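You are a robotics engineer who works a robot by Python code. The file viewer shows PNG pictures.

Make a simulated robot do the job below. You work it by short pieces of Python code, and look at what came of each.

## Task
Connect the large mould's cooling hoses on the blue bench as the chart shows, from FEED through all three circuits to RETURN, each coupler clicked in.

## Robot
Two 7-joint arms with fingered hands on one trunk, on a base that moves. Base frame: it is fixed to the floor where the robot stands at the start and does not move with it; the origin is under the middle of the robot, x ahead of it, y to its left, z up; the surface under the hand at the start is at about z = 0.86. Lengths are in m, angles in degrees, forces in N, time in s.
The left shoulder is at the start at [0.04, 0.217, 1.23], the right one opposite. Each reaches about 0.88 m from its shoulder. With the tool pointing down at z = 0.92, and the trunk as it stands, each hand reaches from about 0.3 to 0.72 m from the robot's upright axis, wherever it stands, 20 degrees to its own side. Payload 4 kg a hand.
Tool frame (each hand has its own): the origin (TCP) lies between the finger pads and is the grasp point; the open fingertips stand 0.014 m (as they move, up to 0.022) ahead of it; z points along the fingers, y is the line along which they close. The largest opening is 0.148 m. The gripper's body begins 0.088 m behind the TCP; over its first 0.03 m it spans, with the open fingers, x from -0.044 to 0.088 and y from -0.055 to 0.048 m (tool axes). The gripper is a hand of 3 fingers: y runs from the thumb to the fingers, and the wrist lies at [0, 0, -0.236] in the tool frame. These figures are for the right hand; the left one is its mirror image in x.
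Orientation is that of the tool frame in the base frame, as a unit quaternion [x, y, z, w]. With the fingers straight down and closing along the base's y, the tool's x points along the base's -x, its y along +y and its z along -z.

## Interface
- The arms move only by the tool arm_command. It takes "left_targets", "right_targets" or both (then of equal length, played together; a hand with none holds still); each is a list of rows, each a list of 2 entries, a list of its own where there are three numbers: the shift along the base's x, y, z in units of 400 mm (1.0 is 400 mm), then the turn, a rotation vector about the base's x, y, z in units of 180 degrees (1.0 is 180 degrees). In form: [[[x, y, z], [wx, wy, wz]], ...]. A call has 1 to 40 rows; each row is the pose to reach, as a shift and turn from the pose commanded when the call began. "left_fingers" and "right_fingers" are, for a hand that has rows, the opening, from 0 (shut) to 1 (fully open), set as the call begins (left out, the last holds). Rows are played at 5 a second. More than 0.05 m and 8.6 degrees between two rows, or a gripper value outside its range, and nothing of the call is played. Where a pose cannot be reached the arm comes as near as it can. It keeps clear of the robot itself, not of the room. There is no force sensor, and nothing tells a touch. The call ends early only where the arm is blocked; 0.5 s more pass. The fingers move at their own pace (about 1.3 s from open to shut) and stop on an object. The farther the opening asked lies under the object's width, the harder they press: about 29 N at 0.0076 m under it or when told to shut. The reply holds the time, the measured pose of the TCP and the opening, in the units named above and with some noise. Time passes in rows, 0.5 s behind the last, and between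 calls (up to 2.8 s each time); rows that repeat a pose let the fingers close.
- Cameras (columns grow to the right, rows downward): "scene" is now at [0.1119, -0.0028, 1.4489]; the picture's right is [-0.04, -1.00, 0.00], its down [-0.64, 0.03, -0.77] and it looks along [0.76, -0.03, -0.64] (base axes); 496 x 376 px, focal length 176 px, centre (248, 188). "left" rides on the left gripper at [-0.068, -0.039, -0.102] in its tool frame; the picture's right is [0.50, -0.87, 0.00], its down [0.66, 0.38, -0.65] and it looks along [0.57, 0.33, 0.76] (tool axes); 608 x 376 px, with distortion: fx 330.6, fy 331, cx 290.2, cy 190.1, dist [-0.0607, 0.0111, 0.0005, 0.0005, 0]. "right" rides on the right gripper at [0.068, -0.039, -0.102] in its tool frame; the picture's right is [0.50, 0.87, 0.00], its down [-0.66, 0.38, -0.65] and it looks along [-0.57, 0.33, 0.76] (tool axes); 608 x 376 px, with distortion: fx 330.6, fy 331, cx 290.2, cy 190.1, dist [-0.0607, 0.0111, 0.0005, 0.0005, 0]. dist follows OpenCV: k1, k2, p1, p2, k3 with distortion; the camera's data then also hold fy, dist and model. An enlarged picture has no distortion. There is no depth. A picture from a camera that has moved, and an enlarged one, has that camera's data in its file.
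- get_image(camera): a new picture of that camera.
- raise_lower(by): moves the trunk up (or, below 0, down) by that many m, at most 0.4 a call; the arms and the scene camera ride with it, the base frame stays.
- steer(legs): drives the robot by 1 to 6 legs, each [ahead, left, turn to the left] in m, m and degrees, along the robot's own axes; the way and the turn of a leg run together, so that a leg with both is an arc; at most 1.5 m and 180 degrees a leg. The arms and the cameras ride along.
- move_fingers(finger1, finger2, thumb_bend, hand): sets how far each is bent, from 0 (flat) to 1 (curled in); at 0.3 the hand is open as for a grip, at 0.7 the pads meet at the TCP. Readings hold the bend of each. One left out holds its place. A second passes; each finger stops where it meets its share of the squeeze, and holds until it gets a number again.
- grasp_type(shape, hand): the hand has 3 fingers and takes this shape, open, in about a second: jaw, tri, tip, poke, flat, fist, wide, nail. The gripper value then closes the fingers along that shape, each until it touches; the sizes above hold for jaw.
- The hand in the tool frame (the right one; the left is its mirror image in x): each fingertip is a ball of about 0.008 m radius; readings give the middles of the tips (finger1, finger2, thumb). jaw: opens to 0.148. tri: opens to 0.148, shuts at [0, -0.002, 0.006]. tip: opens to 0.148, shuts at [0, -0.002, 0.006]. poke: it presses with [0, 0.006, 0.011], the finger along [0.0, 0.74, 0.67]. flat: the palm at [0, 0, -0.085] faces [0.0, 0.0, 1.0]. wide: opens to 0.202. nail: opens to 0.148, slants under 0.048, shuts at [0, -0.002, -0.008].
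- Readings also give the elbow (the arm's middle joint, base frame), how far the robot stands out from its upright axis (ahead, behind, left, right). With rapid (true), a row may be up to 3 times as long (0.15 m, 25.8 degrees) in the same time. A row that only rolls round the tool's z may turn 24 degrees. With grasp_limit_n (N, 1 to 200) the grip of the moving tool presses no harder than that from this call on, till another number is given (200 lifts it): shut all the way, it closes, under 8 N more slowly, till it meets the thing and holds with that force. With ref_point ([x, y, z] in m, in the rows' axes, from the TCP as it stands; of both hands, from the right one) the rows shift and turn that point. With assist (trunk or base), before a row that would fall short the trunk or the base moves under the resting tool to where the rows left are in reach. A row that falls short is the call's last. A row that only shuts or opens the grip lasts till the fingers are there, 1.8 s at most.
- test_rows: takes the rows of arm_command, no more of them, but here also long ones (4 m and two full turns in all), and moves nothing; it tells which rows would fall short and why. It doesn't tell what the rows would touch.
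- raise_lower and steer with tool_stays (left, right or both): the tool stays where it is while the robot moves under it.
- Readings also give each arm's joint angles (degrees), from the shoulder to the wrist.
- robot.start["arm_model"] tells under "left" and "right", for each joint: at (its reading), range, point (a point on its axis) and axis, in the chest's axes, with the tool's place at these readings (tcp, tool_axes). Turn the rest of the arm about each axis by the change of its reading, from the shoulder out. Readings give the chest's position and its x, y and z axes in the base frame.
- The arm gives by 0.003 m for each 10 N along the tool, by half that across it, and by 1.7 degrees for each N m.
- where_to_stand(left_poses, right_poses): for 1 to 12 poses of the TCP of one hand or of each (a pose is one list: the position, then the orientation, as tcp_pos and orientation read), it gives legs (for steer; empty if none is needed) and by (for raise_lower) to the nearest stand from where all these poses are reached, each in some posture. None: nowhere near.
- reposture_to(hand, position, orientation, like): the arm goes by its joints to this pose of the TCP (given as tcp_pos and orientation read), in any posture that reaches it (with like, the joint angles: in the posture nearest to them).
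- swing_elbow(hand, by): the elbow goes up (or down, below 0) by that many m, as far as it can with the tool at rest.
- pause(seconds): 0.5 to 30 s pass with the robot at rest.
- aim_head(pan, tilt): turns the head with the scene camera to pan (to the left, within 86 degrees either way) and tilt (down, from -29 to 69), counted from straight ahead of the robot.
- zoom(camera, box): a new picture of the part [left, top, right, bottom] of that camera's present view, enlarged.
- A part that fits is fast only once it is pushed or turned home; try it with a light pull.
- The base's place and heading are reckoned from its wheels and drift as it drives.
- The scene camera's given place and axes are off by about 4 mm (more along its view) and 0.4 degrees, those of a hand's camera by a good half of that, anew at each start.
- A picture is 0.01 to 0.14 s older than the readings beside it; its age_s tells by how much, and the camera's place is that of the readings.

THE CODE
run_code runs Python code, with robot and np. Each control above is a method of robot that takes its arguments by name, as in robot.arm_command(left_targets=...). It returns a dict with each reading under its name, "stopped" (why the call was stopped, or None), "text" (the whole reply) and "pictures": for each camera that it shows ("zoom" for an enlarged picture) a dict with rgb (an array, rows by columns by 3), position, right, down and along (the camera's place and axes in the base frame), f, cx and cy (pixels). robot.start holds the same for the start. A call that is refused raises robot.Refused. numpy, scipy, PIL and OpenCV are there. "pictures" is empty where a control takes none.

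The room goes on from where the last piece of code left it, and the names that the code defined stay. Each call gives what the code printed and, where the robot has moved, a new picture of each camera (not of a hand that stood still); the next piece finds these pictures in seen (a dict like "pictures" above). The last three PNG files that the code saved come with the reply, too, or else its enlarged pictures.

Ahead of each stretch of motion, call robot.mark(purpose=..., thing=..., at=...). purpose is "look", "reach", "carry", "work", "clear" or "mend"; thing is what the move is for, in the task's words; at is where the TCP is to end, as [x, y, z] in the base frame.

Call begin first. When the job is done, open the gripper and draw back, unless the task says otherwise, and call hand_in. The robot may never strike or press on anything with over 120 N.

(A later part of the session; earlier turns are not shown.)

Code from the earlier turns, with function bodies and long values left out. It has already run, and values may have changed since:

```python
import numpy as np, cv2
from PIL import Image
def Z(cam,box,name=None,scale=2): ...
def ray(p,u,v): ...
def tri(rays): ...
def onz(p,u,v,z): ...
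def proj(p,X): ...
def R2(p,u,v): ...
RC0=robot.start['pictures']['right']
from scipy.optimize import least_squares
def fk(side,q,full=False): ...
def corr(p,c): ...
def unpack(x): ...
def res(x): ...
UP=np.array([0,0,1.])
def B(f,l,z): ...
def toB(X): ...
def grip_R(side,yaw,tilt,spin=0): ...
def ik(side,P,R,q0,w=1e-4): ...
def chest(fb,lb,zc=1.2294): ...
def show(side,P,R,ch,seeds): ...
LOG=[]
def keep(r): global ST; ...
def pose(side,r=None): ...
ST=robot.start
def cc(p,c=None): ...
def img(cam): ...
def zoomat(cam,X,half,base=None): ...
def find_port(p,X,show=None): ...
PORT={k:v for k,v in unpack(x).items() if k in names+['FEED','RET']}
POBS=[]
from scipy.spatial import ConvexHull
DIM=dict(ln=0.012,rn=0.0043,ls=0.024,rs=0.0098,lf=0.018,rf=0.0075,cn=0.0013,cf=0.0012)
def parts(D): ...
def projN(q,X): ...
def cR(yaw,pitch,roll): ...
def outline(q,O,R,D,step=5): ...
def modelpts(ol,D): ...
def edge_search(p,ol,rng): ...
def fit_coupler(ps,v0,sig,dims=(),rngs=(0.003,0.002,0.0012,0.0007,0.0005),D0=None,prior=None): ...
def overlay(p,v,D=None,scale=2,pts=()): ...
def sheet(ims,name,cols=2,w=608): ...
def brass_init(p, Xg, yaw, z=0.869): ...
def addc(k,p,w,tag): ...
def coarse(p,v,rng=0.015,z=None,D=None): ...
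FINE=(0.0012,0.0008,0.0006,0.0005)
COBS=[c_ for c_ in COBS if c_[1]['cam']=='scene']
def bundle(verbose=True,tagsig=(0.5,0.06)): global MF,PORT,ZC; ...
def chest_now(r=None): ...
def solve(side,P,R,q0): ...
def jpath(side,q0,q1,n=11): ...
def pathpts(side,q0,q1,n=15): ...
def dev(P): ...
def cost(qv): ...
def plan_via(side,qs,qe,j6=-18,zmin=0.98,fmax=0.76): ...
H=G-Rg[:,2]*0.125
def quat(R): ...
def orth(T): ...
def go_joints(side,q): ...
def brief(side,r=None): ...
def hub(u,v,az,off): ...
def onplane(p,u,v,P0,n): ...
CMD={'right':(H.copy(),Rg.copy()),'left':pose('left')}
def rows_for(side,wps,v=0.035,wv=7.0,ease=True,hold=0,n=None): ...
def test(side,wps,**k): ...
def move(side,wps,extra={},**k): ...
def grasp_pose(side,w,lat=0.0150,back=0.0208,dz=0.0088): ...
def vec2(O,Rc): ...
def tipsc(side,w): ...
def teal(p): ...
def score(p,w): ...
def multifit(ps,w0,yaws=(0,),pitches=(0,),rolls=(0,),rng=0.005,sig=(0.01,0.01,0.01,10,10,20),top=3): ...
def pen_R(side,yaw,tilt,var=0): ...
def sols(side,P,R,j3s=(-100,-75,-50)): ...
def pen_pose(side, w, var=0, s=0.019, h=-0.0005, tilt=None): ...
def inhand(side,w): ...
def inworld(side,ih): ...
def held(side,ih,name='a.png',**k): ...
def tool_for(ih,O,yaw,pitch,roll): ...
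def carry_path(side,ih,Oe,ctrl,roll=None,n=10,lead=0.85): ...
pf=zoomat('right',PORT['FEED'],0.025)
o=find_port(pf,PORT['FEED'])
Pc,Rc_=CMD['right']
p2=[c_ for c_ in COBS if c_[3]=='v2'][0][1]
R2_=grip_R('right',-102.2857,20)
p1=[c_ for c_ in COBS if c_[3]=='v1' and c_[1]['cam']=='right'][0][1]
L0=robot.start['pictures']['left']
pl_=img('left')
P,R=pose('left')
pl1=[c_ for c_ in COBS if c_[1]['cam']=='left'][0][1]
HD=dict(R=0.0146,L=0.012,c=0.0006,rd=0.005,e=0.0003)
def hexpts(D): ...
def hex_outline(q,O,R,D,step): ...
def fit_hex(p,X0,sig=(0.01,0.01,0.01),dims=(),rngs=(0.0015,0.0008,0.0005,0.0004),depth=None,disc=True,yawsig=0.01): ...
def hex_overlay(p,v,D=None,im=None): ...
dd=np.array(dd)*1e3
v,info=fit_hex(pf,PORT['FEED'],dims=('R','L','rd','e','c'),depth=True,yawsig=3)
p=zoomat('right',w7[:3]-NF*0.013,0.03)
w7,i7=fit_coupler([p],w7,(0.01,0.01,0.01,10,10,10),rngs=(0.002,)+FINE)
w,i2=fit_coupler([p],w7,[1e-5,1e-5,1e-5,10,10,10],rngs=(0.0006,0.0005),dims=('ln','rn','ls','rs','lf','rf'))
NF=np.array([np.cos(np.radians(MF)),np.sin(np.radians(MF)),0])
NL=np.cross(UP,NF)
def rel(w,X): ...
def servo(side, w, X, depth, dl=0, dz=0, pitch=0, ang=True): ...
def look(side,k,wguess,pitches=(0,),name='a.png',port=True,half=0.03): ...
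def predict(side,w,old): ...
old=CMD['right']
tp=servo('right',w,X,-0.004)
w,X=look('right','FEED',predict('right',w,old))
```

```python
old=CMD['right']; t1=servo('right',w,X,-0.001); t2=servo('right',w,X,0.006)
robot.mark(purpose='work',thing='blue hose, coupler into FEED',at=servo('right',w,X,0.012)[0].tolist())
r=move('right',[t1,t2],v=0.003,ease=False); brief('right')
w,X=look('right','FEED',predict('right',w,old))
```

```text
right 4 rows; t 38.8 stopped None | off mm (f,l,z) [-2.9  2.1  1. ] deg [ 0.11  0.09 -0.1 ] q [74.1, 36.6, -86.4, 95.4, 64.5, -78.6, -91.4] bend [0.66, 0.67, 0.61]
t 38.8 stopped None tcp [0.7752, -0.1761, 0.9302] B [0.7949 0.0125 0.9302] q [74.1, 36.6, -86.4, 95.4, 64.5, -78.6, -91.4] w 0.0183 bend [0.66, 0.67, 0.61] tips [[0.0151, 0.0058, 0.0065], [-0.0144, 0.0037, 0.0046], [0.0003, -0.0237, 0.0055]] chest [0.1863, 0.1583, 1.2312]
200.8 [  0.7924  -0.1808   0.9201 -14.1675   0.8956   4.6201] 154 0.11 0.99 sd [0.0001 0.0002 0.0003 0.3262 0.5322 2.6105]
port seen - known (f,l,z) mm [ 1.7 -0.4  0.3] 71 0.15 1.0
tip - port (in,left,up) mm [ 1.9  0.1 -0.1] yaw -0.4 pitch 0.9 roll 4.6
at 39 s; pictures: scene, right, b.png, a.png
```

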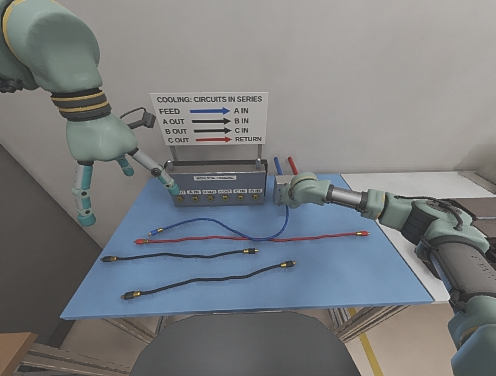

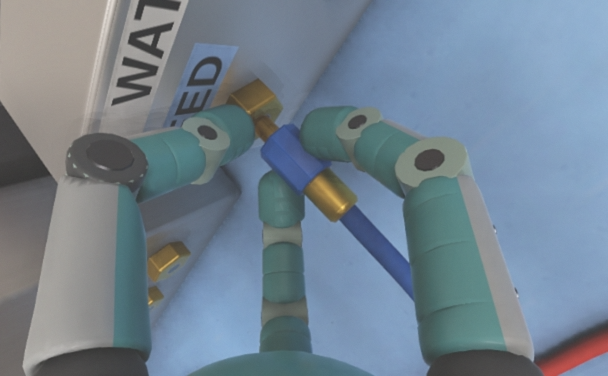

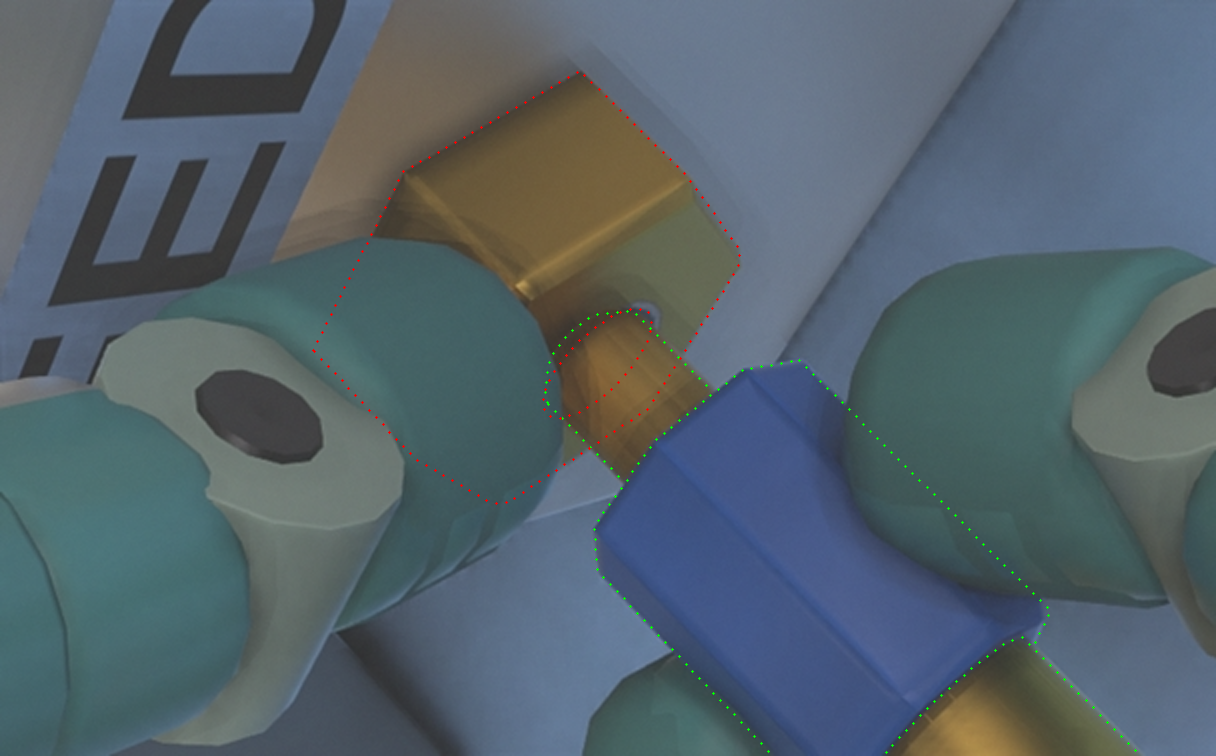

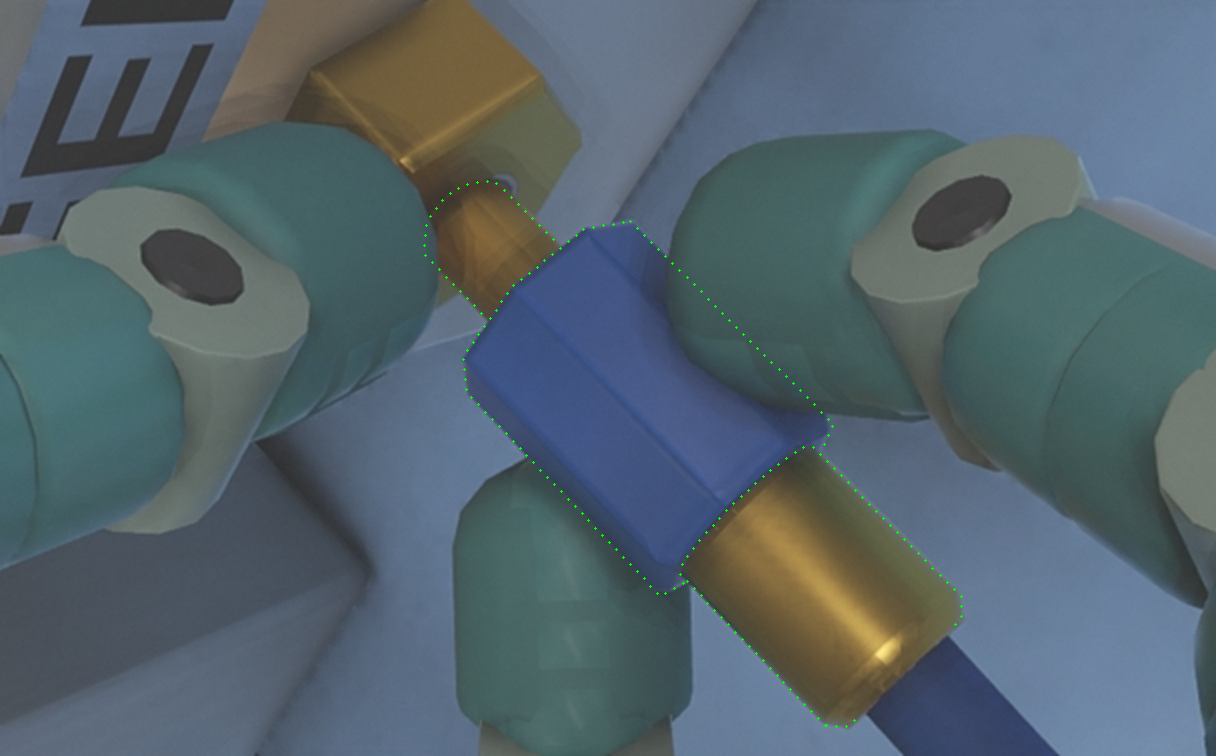

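```python
def push(side,d,dl=0,dz=0,v=0.003,**k):
    Pc,Rc=CMD[side]; return move(side,[(Pc+NF*d+NL*dl+UP*dz,Rc)],v=v,ease=False,**k)
r=push('right',0.005); brief('right')
wg=w.copy(); wg[:3]+=NF*0.002
w,X=look('right','FEED',wg); print(tipsc('right',w))
```

```text
right 2 rows; t 39.7 stopped None | off mm (f,l,z) [-0.8  0.5  0.7] deg [ 0.11  0.09 -0.1 ] q [74.2, 36.1, -86.3, 93.8, 64.7, -77.8, -92.6] bend [0.67, 0.67, 0.61]
t 39.7 stopped None tcp [0.7817, -0.1794, 0.9299] B [0.8019 0.0108 0.9299] q [74.2, 36.1, -86.3, 93.8, 64.7, -77.8, -92.6] w 0.0187 bend [0.67, 0.67, 0.61] tips [[0.013, 0.0071, 0.0048], [-0.0127, 0.0045, 0.0046], [0.0003, -0.0237, 0.0055]] chest [0.1884, 0.1583, 1.2305]
211.2 [  0.7916  -0.1803   0.9217 -16.1943   9.0113   2.5024] 164 0.14 0.99 sd [0.0001 0.0002 0.0003 0.3044 0.4836 2.942 ]
port seen - known (f,l,z) mm [ 1.4 -0.6 -0.4] 81 0.06 1.0
tip - port (in,left,up) mm [1.1 0.3 3.8] yaw -2.5 pitch 9.0 roll 2.5
[array([-11.4, -14.9,   2.4]), array([-10.8,  10.9,   3.1]), array([15. , -0.1, 16.3])]
at 41 s; pictures: scene, right, b.png, a.png
```

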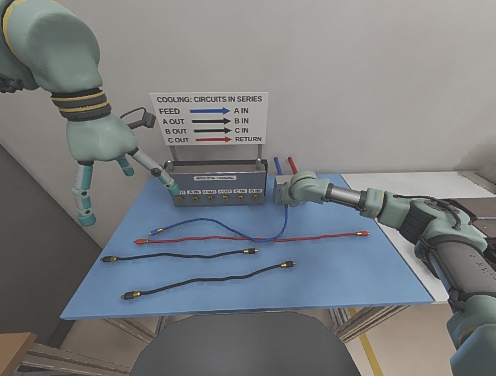

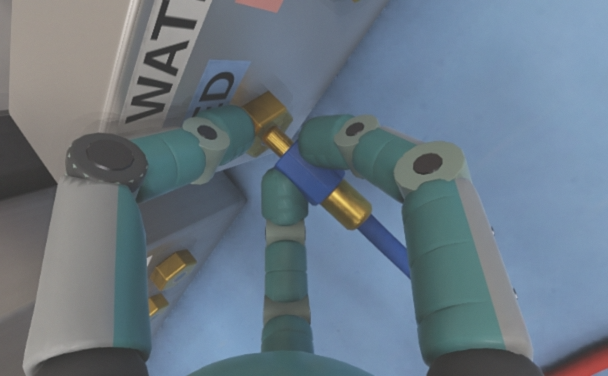

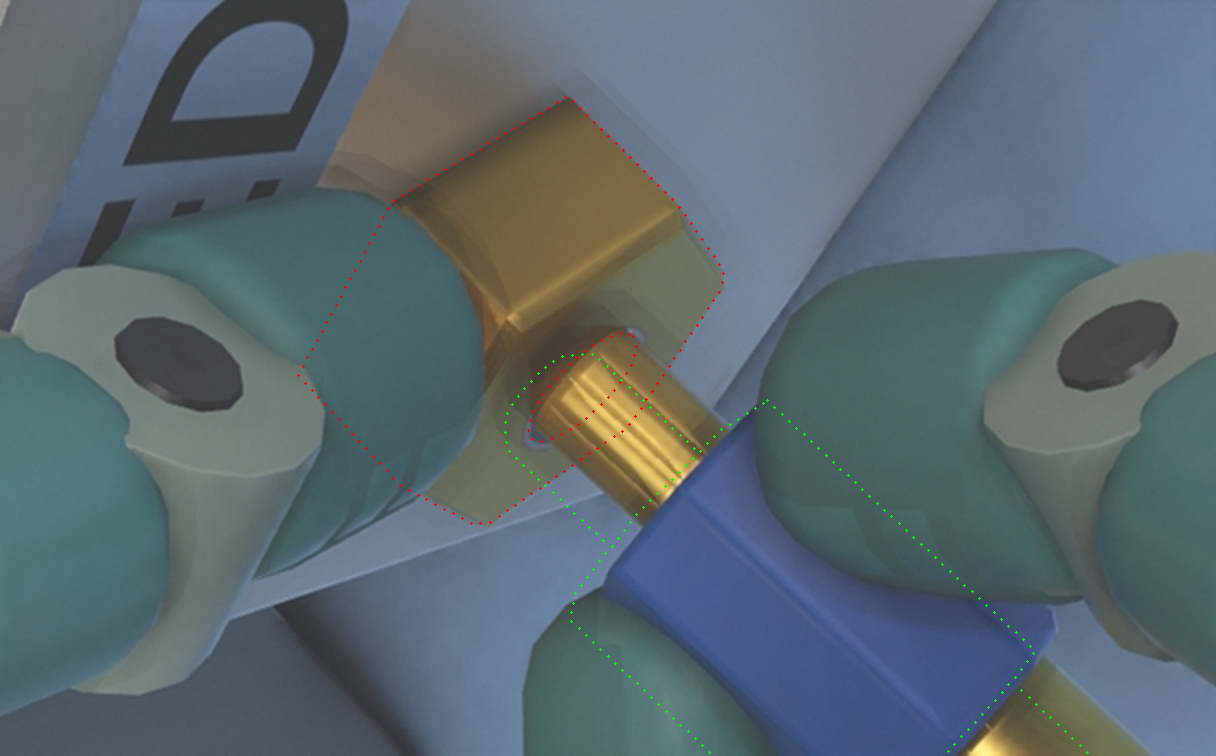

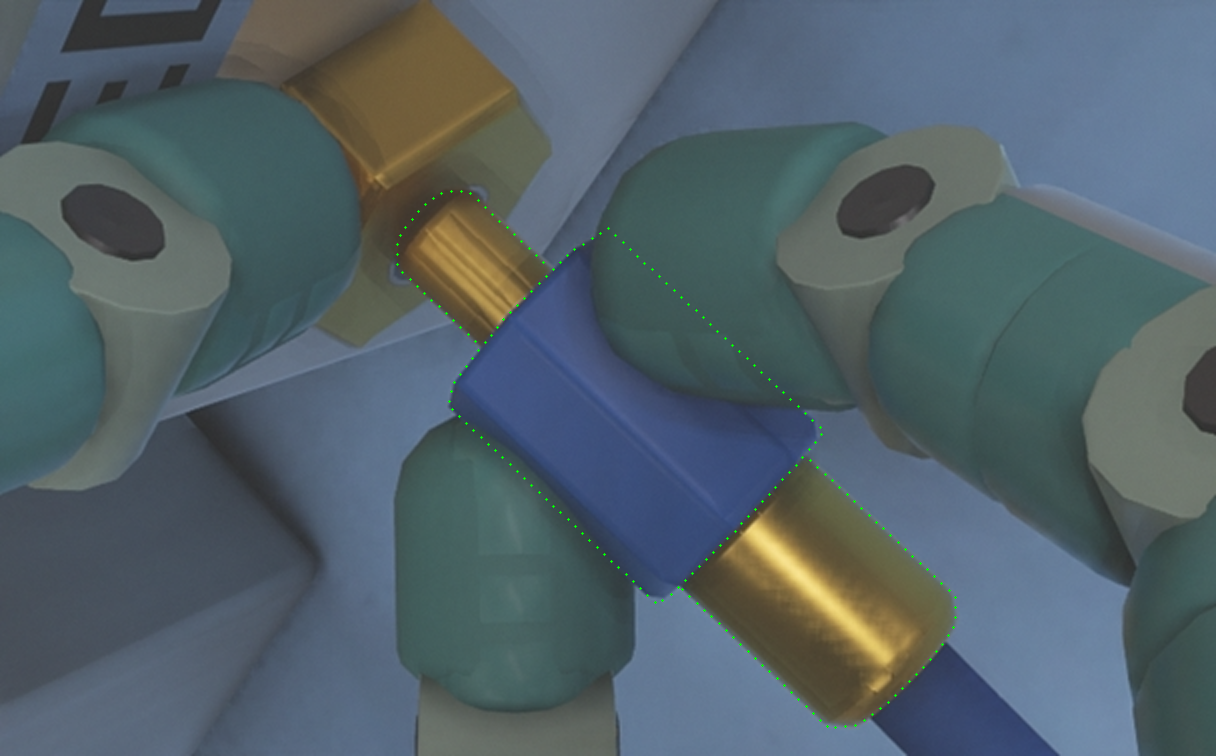

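```python
w,X=look('right','FEED',w,pitches=(0,8,16)); print(tipsc('right',w))
ps=zoomat('scene',PORT['FEED']-NF*0.03,0.05); Image.fromarray(overlay(ps,w)).save('c.png')
```

```text
198.6 [  0.791   -0.1821   0.9193 -17.0363  15.336    6.9779] 164 0.22 0.97 sd [0.0001 0.0002 0.0004 0.3158 0.475  3.5142]
port seen - known (f,l,z) mm [ 1.3 -0.5 -0.3] 81 0.03 1.0
tip - port (in,left,up) mm [ 0.7 -1.8  2.6] yaw -3.3 pitch 15.3 roll 7.0
[array([-10.3, -12.6,   6.8]), array([-9.9, 13.2,  5.5]), array([17.4,  3.3, 16.5])]
at 43 s; pictures: b.png, a.png, c.png
```

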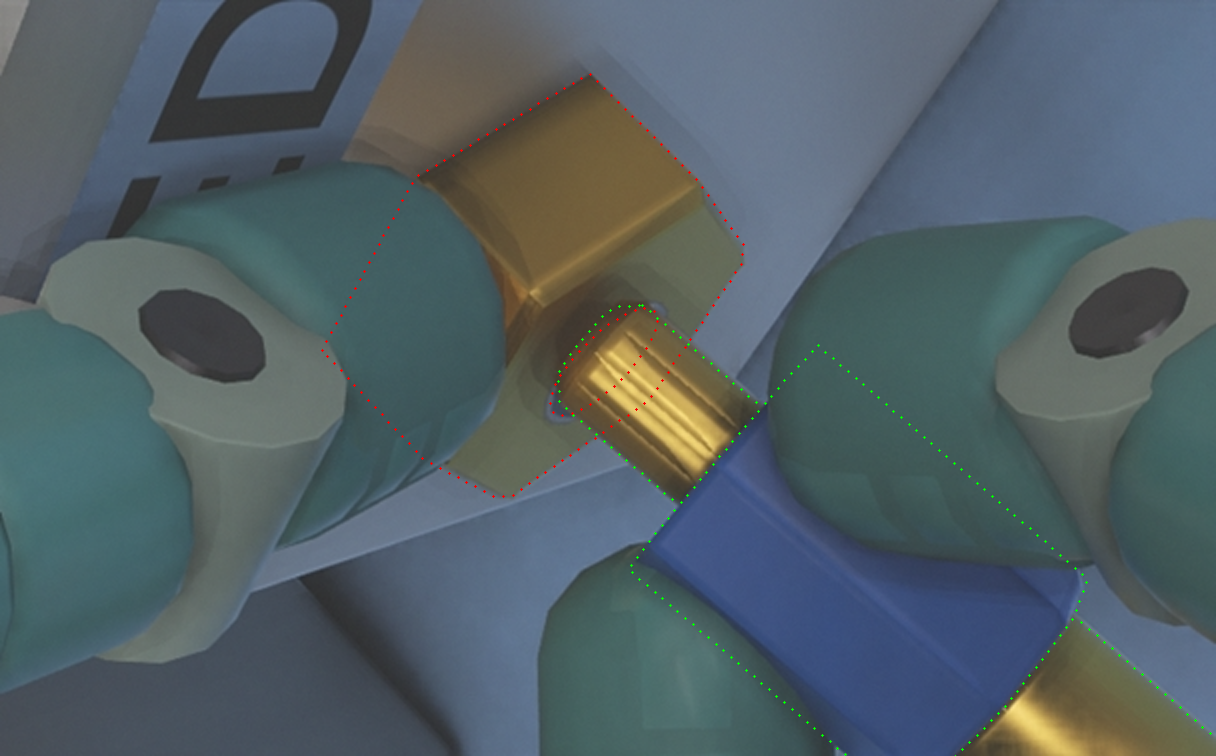

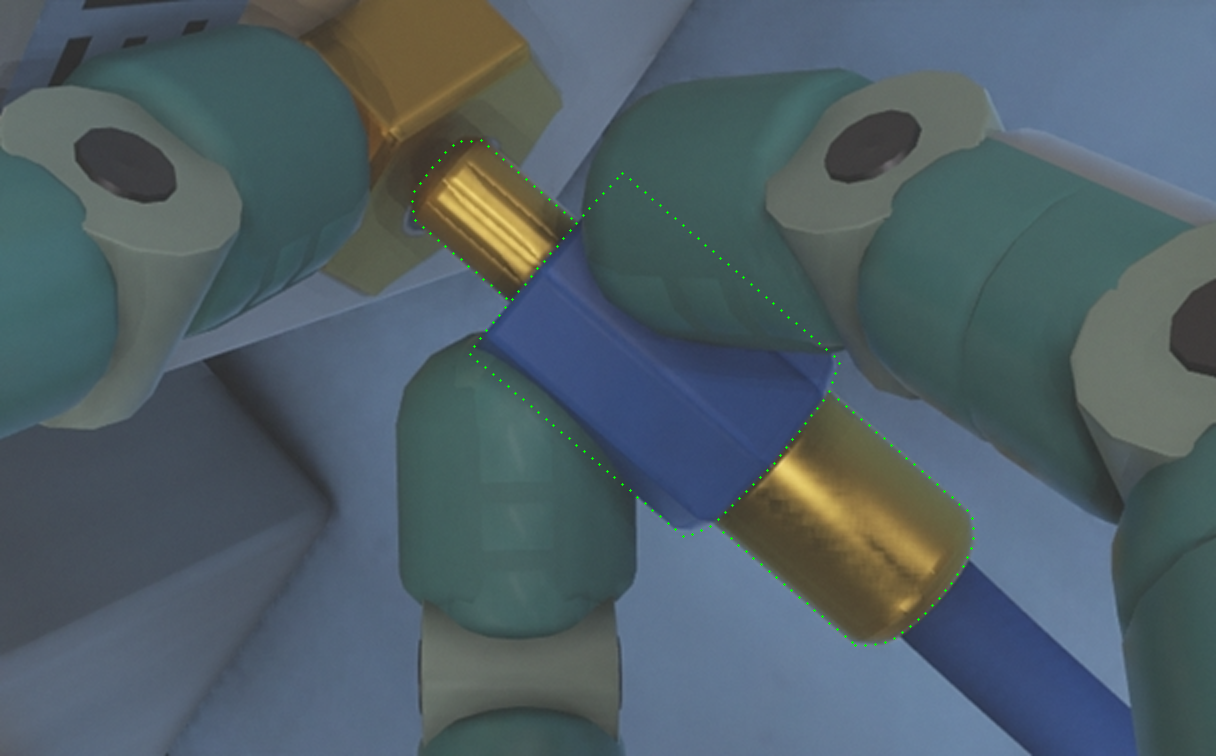

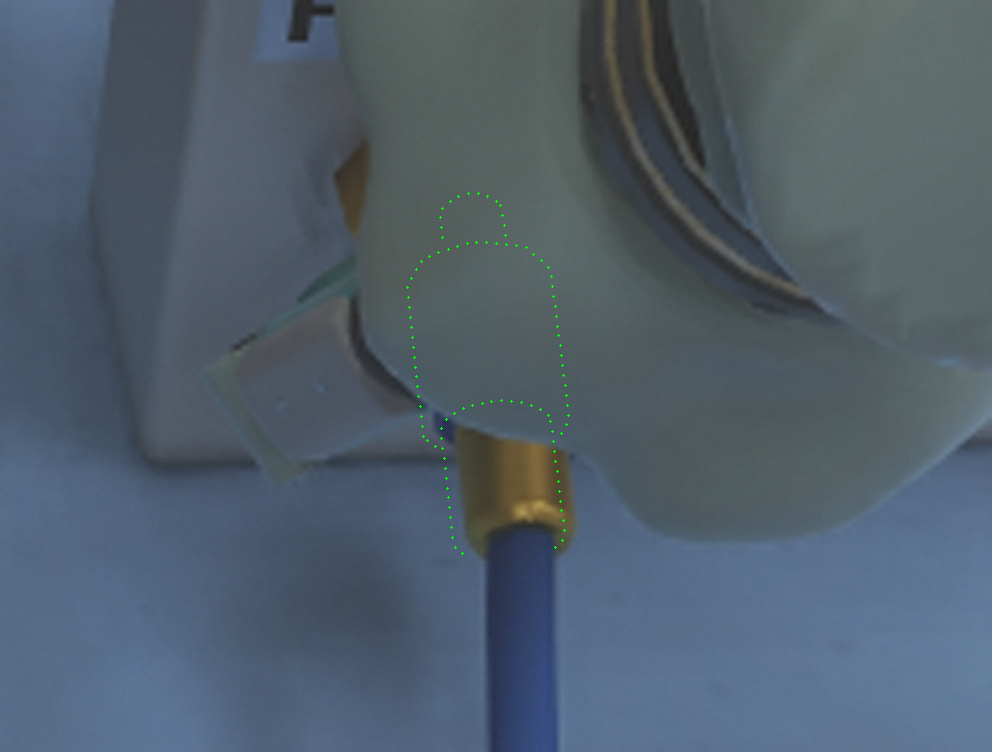

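```python
pz=zoomat('right',X,0.011); Image.fromarray(overlay(pz,None)).save('a.png')
Image.fromarray(hex_overlay(pz,np.r_[X,MF],im=overlay(pz,w))).save('b.png')
ps=zoomat('scene',PORT['FEED']-NF*0.02,0.04); Image.fromarray(hex_overlay(ps,np.r_[PORT['FEED'],MF],im=overlay(ps,w))).save('c.png')
Pc,Rc_=CMD['right']; print('cam vs commanded',Rc_.T@(pz['position']-Pc), toB(X-cc(pz)['position']))
```

```text
cam vs commanded [ 0.0678 -0.0399 -0.1013] [ 0.05    0.0711 -0.1148]
at 43 s; pictures: a.png, b.png, c.png
```

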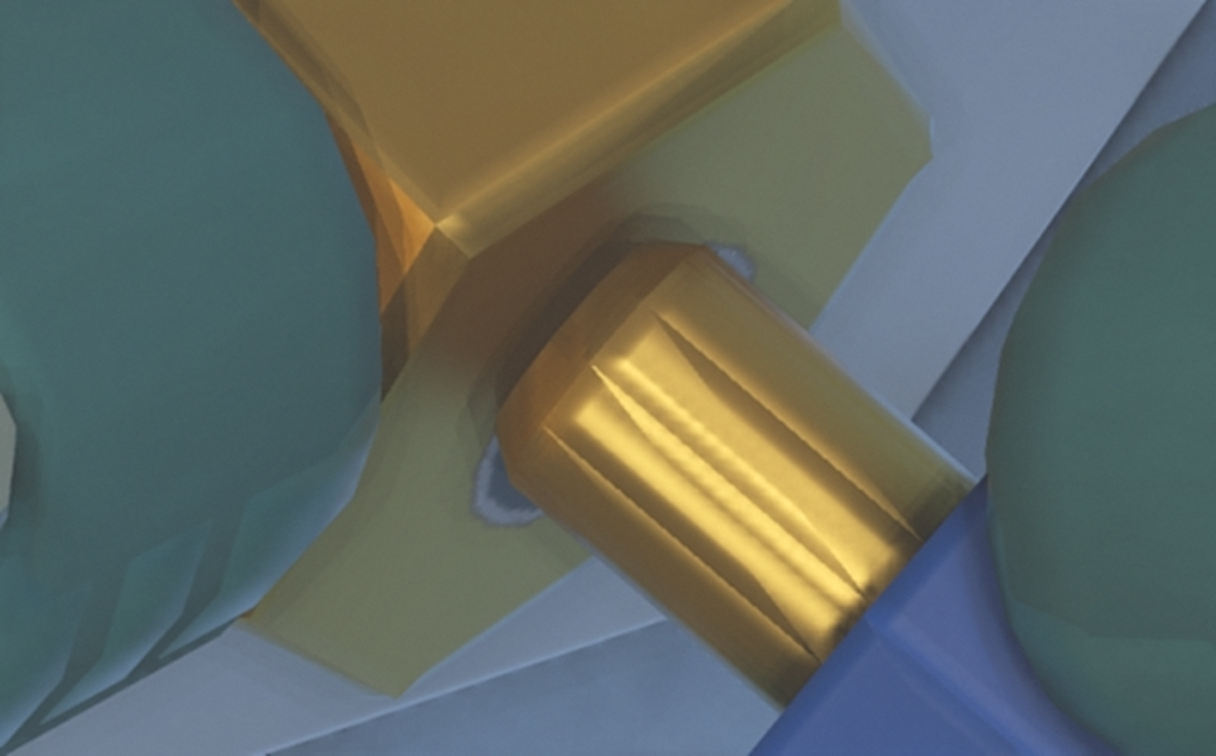

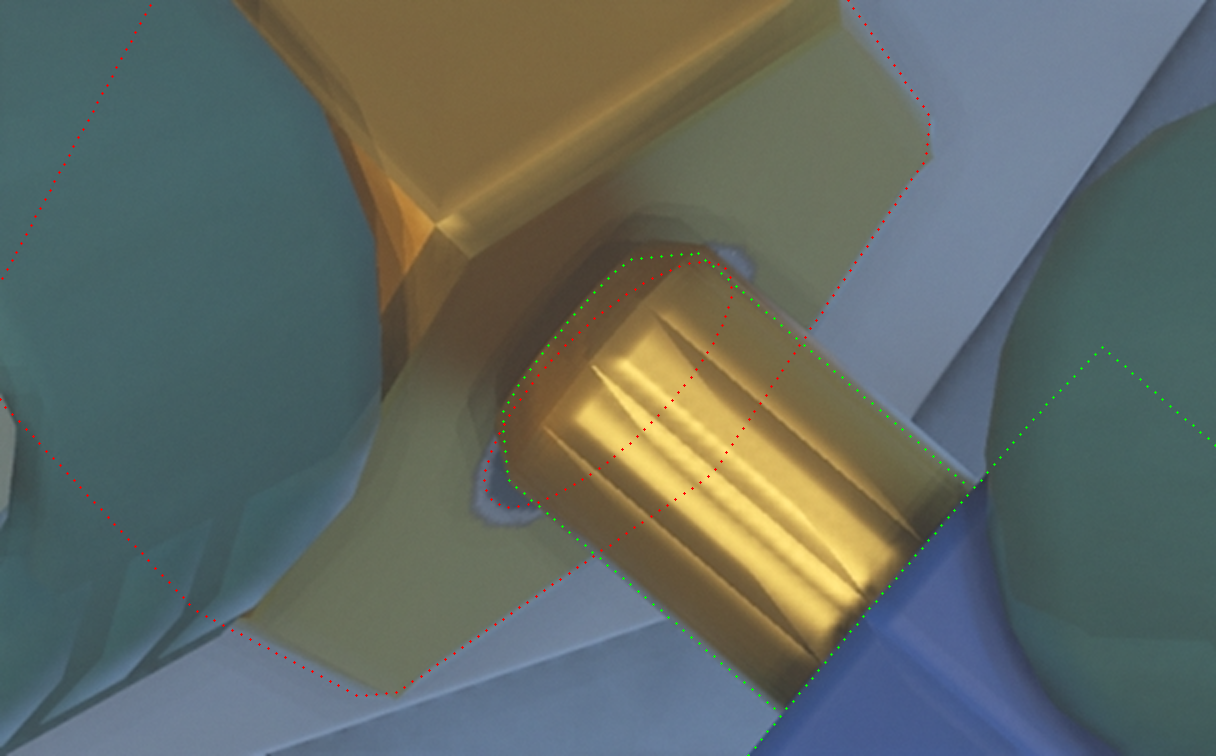

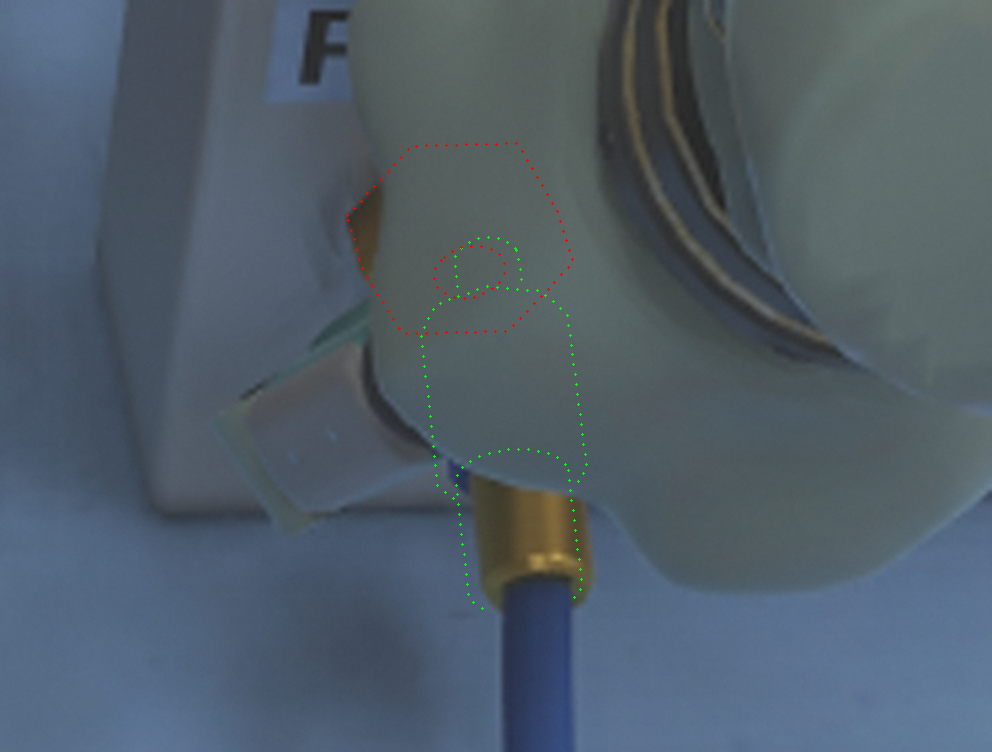

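```python
SAVE=dict(w=w.copy(),X=X.copy(),pz=pz,ps=ps,pf=pf)
Pc,Rc_=CMD['right']
wps=[(Pc-NF*0.012-UP*0.002,Rc_,0.008),(Pc-NF*0.030-UP*0.035,Rc_,0.02),(Pc-NF*0.032-UP*0.050,Rc_,0.008)]
robot.mark(purpose='mend',thing='blue hose, coupler for FEED: set down to grip anew',at=wps[-1][0].tolist())
r=move('right',wps); brief('right')
wg=w.copy(); wg[:3]+=-NF*0.032; wg[2]=ZC; wg[4]=0
p=zoomat('right',wg[:3]-NF*0.015,0.035); p['mask']=teal(p)
w=multifit([p],wg,pitches=(0,8),yaws=(0,6),rolls=(-7,8),sig=(0.01,0.01,0.01,10,10,10),rng=0.008); print(tipsc('right',w))
Image.fromarray(overlay(p,w)).save('a.png')
```

```text
right 7 rows; t 45.1 stopped None | off mm (f,l,z) [ 0.7  1.4 27.3] deg [-0.79 -5.56 -0.31] q [68.0, 38.7, -86.6, 101.1, 51.3, -77.4, -84.1] bend [0.68, 0.69, 0.51]
t 45.1 stopped None tcp [0.7523, -0.1712, 0.9065] B [0.7714 0.0118 0.9065] q [68.0, 38.7, -86.6, 101.1, 51.3, -77.4, -84.1] w 0.0431 bend [0.68, 0.69, 0.51] tips [[0.0117, 0.0051, 0.0048], [-0.0106, 0.0033, 0.004], [0.0004, -0.0511, 0.0093]] chest [0.1793, 0.1595, 1.2305]
77.5 [  0.7627  -0.1757   0.884  -13.7545   6.5931  -9.9132] 75 0.53 0.91 sd [0.0004 0.0007 0.0013 0.8374 1.3695 2.902 ]
70.3 [  0.7629  -0.1745   0.8815 -12.1996   3.3921  30.0594] 67 0.46 0.94 sd [0.0005 0.0008 0.0014 0.6779 1.1264 2.702 ]
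69.3 [  0.7636  -0.1726   0.8781 -10.6355   0.6304 -10.3238] 68 0.46 0.9 sd [0.0006 0.0009 0.0016 0.7231 1.1714 2.7658]
[array([ -9.5, -12.4,  14.7]), array([-8.9,  9.2, 20.5]), array([37.8, -6.1, 46.8])]
at 45 s; pictures: scene, right, left, a.png
```

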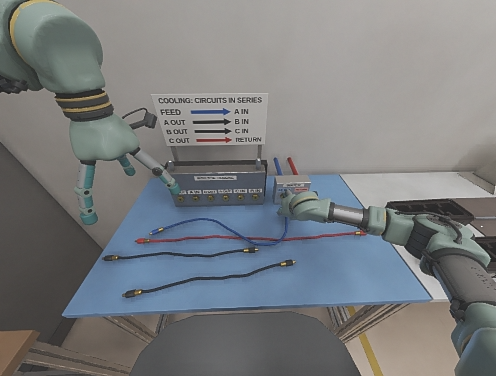

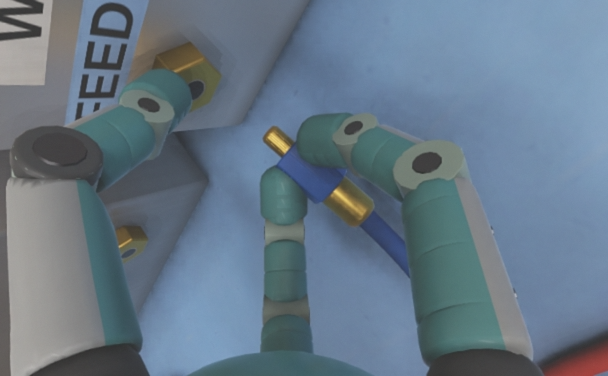

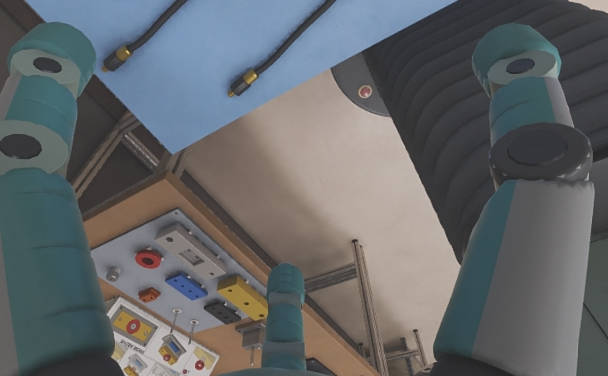

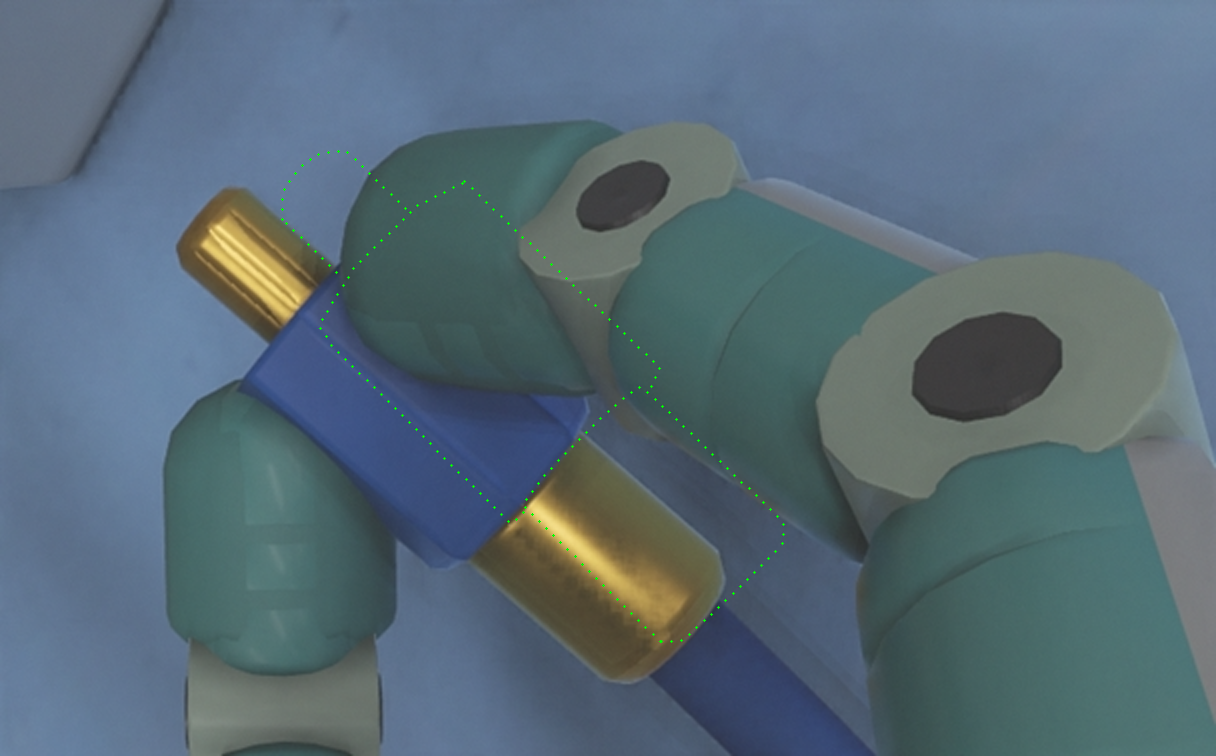

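```python
print(ST['robot x, y, heading'],ST['chest axes'],ST['left_tcp_pos'])
Pc,Rc_=CMD['right']
wps=[(Pc+UP*0.040,Rc_,0.015),(Pc+UP*0.049-NF*0.012,Rc_,0.012)]
robot.mark(purpose='mend',thing='blue hose, coupler for FEED: free the thumb from the socket',at=wps[-1][0].tolist())
r=move('right',wps,ease=False); brief('right'); print(ST['robot x, y, heading'],ST['chest axes'],ST['left_tcp_pos'])
wg=SAVE['w'].copy(); wg[:3]+=-NF*0.044-UP*0.002
p=zoomat('right',wg[:3]-NF*0.015,0.035); p['mask']=teal(p)
w=multifit([p],wg,pitches=(0,8),yaws=(0,),rolls=(0,),sig=(0.01,0.01,0.01,10,10,10),rng=0.008); print(tipsc('right',w))
Image.fromarray(overlay(p,w)).save('a.png')
```

```text
[0.1794, 0.1541, -14.0] [[0.9706, -0.2407, 0.0024], [0.2407, 0.9706, -0.0008], [-0.0022, 0.0013, 1.0]] [0.6177, 0.2811, 1.218]
right 4 rows; t 46.6 stopped None | off mm (f,l,z) [-0.2 -0.5  0.5] deg [ 0.09  0.17 -0.28] q [73.0, 39.9, -86.9, 104.7, 63.6, -83.5, -84.5] bend [0.68, 0.69, 0.61]
t 46.6 stopped None tcp [0.7393, -0.17, 0.9287] B [0.7585 0.0099 0.9287] q [73.0, 39.9, -86.9, 104.7, 63.6, -83.5, -84.5] w 0.0179 bend [0.68, 0.69, 0.61] tips [[0.0117, 0.0051, 0.0048], [-0.0106, 0.0033, 0.004], [0.0001, -0.0255, 0.0065]] chest [0.1886, 0.1572, 1.2294]
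[0.1795, 0.1542, -14.0] [[0.9707, -0.2404, -0.0044], [0.2404, 0.9707, -0.0001], [0.0043, -0.0009, 1.0]] [0.6201, 0.2797, 1.2172]
205.6 [  0.7483  -0.1713   0.9192 -17.2089  16.9743   6.8375] 164 0.19 0.99 sd [0.0001 0.0002 0.0004 0.3333 0.4975 2.9212]
117.7 [  0.7482  -0.1717   0.919  -11.7896  18.8542  10.7496] 126 0.89 0.83 sd [0.0001 0.0002 0.0004 0.4852 0.6201 7.2778]
[array([ -8. , -12.5,   6.6]), array([-8.2,  9.9,  5.9]), array([20.3,  2.1, 14.6])]
at 47 s; pictures: scene, right, left, a.png
```

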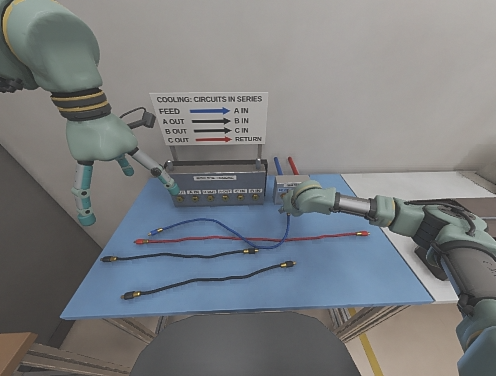

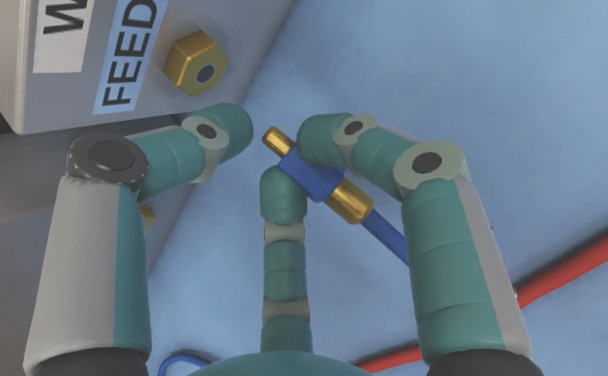

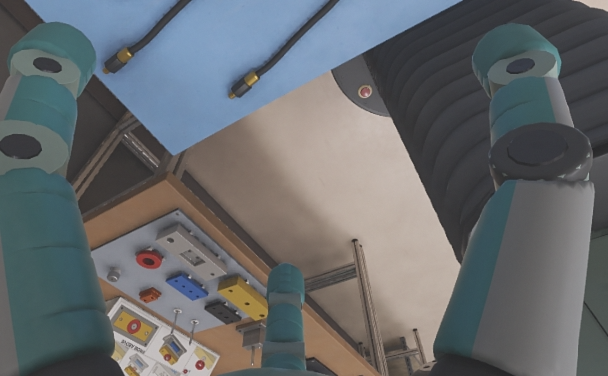

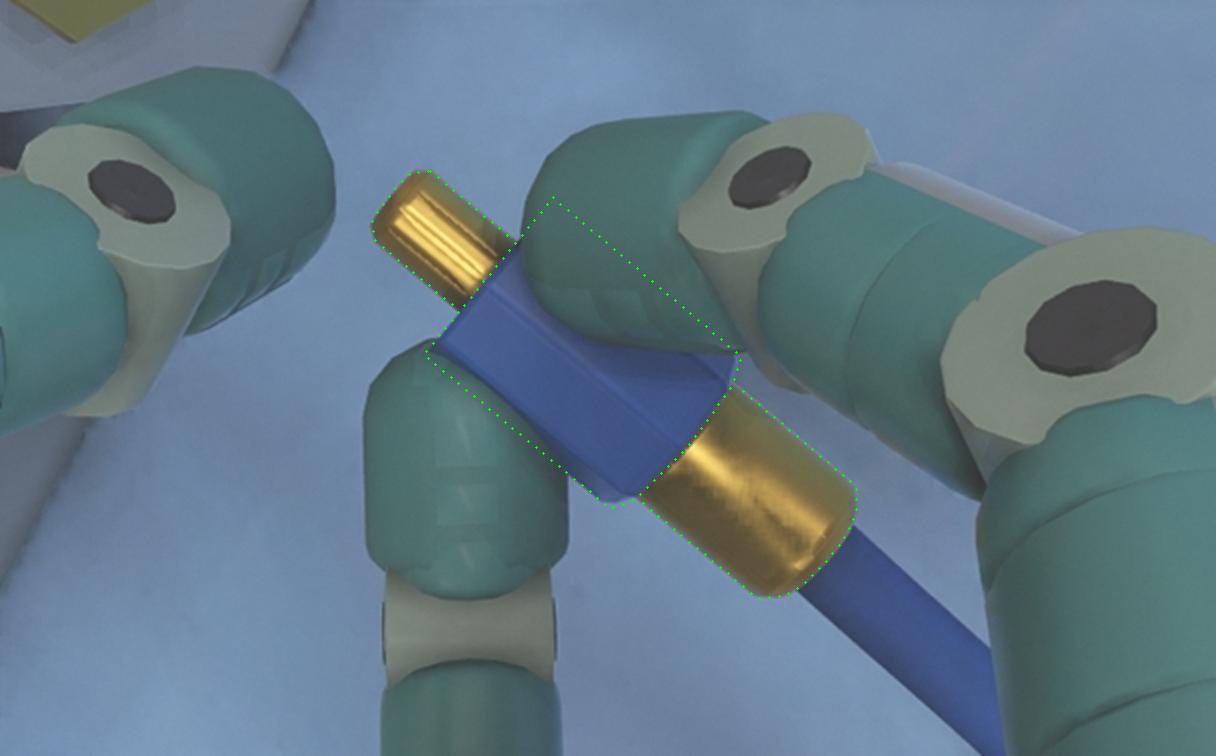

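```python
Pc,Rc_=CMD['right']
wps=[(Pc-UP*0.036,Rc_,0.02),(Pc-UP*0.049,Rc_,0.007)]
robot.mark(purpose='mend',thing='blue hose, coupler for FEED: set down to grip anew',at=wps[-1][0].tolist())
r=move('right',wps); brief('right')
wg=w.copy(); wg[2]=ZC; wg[4]=3; wg[5]=0
p=zoomat('right',wg[:3]-NF*0.015,0.035); p['mask']=teal(p)
w=multifit([p],wg,pitches=(0,8),yaws=(0,),rolls=(0,),sig=(0.01,0.01,0.01,10,10,10),rng=0.008); print(tipsc('right',w))
Image.fromarray(overlay(p,w)).save('a.png')
ps=zoomat('scene',wg[:3]-NF*0.02,0.04); Image.fromarray(overlay(ps,w)).save('b.png')
```

```text
right 5 rows; t 47.9 stopped None | off mm (f,l,z) [-0.5  1.2  1.5] deg [ 0.06 -0.08 -0.03] q [67.8, 38.7, -87.9, 101.1, 56.1, -78.4, -85.2] bend [0.68, 0.69, 0.61]
t 47.9 stopped None tcp [0.7394, -0.1683, 0.8807] B [0.7582 0.0116 0.8807] q [67.8, 38.7, -87.9, 101.1, 56.1, -78.4, -85.2] w 0.0175 bend [0.68, 0.69, 0.61] tips [[0.0117, 0.0051, 0.0048], [-0.0106, 0.0033, 0.004], [0.0001, -0.0255, 0.0065]] chest [0.1887, 0.1572, 1.2294]
220.9 [  0.7483  -0.1714   0.8709 -16.5207   6.2091   3.3431] 169 0.05 0.99 sd [0.0001 0.0002 0.0003 0.2915 0.4463 4.5334]
220.9 [  0.7483  -0.1714   0.8709 -16.5237   6.1901   3.0748] 169 0.06 1.0 sd [0.0001 0.0002 0.0003 0.2911 0.4464 4.4683]
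[array([ -9.3, -11. ,   4.5]), array([-9.7, 11.4,  5.1]), array([16.7,  3.1, 18.6])]
at 48 s; pictures: scene, right, a.png, b.png
```

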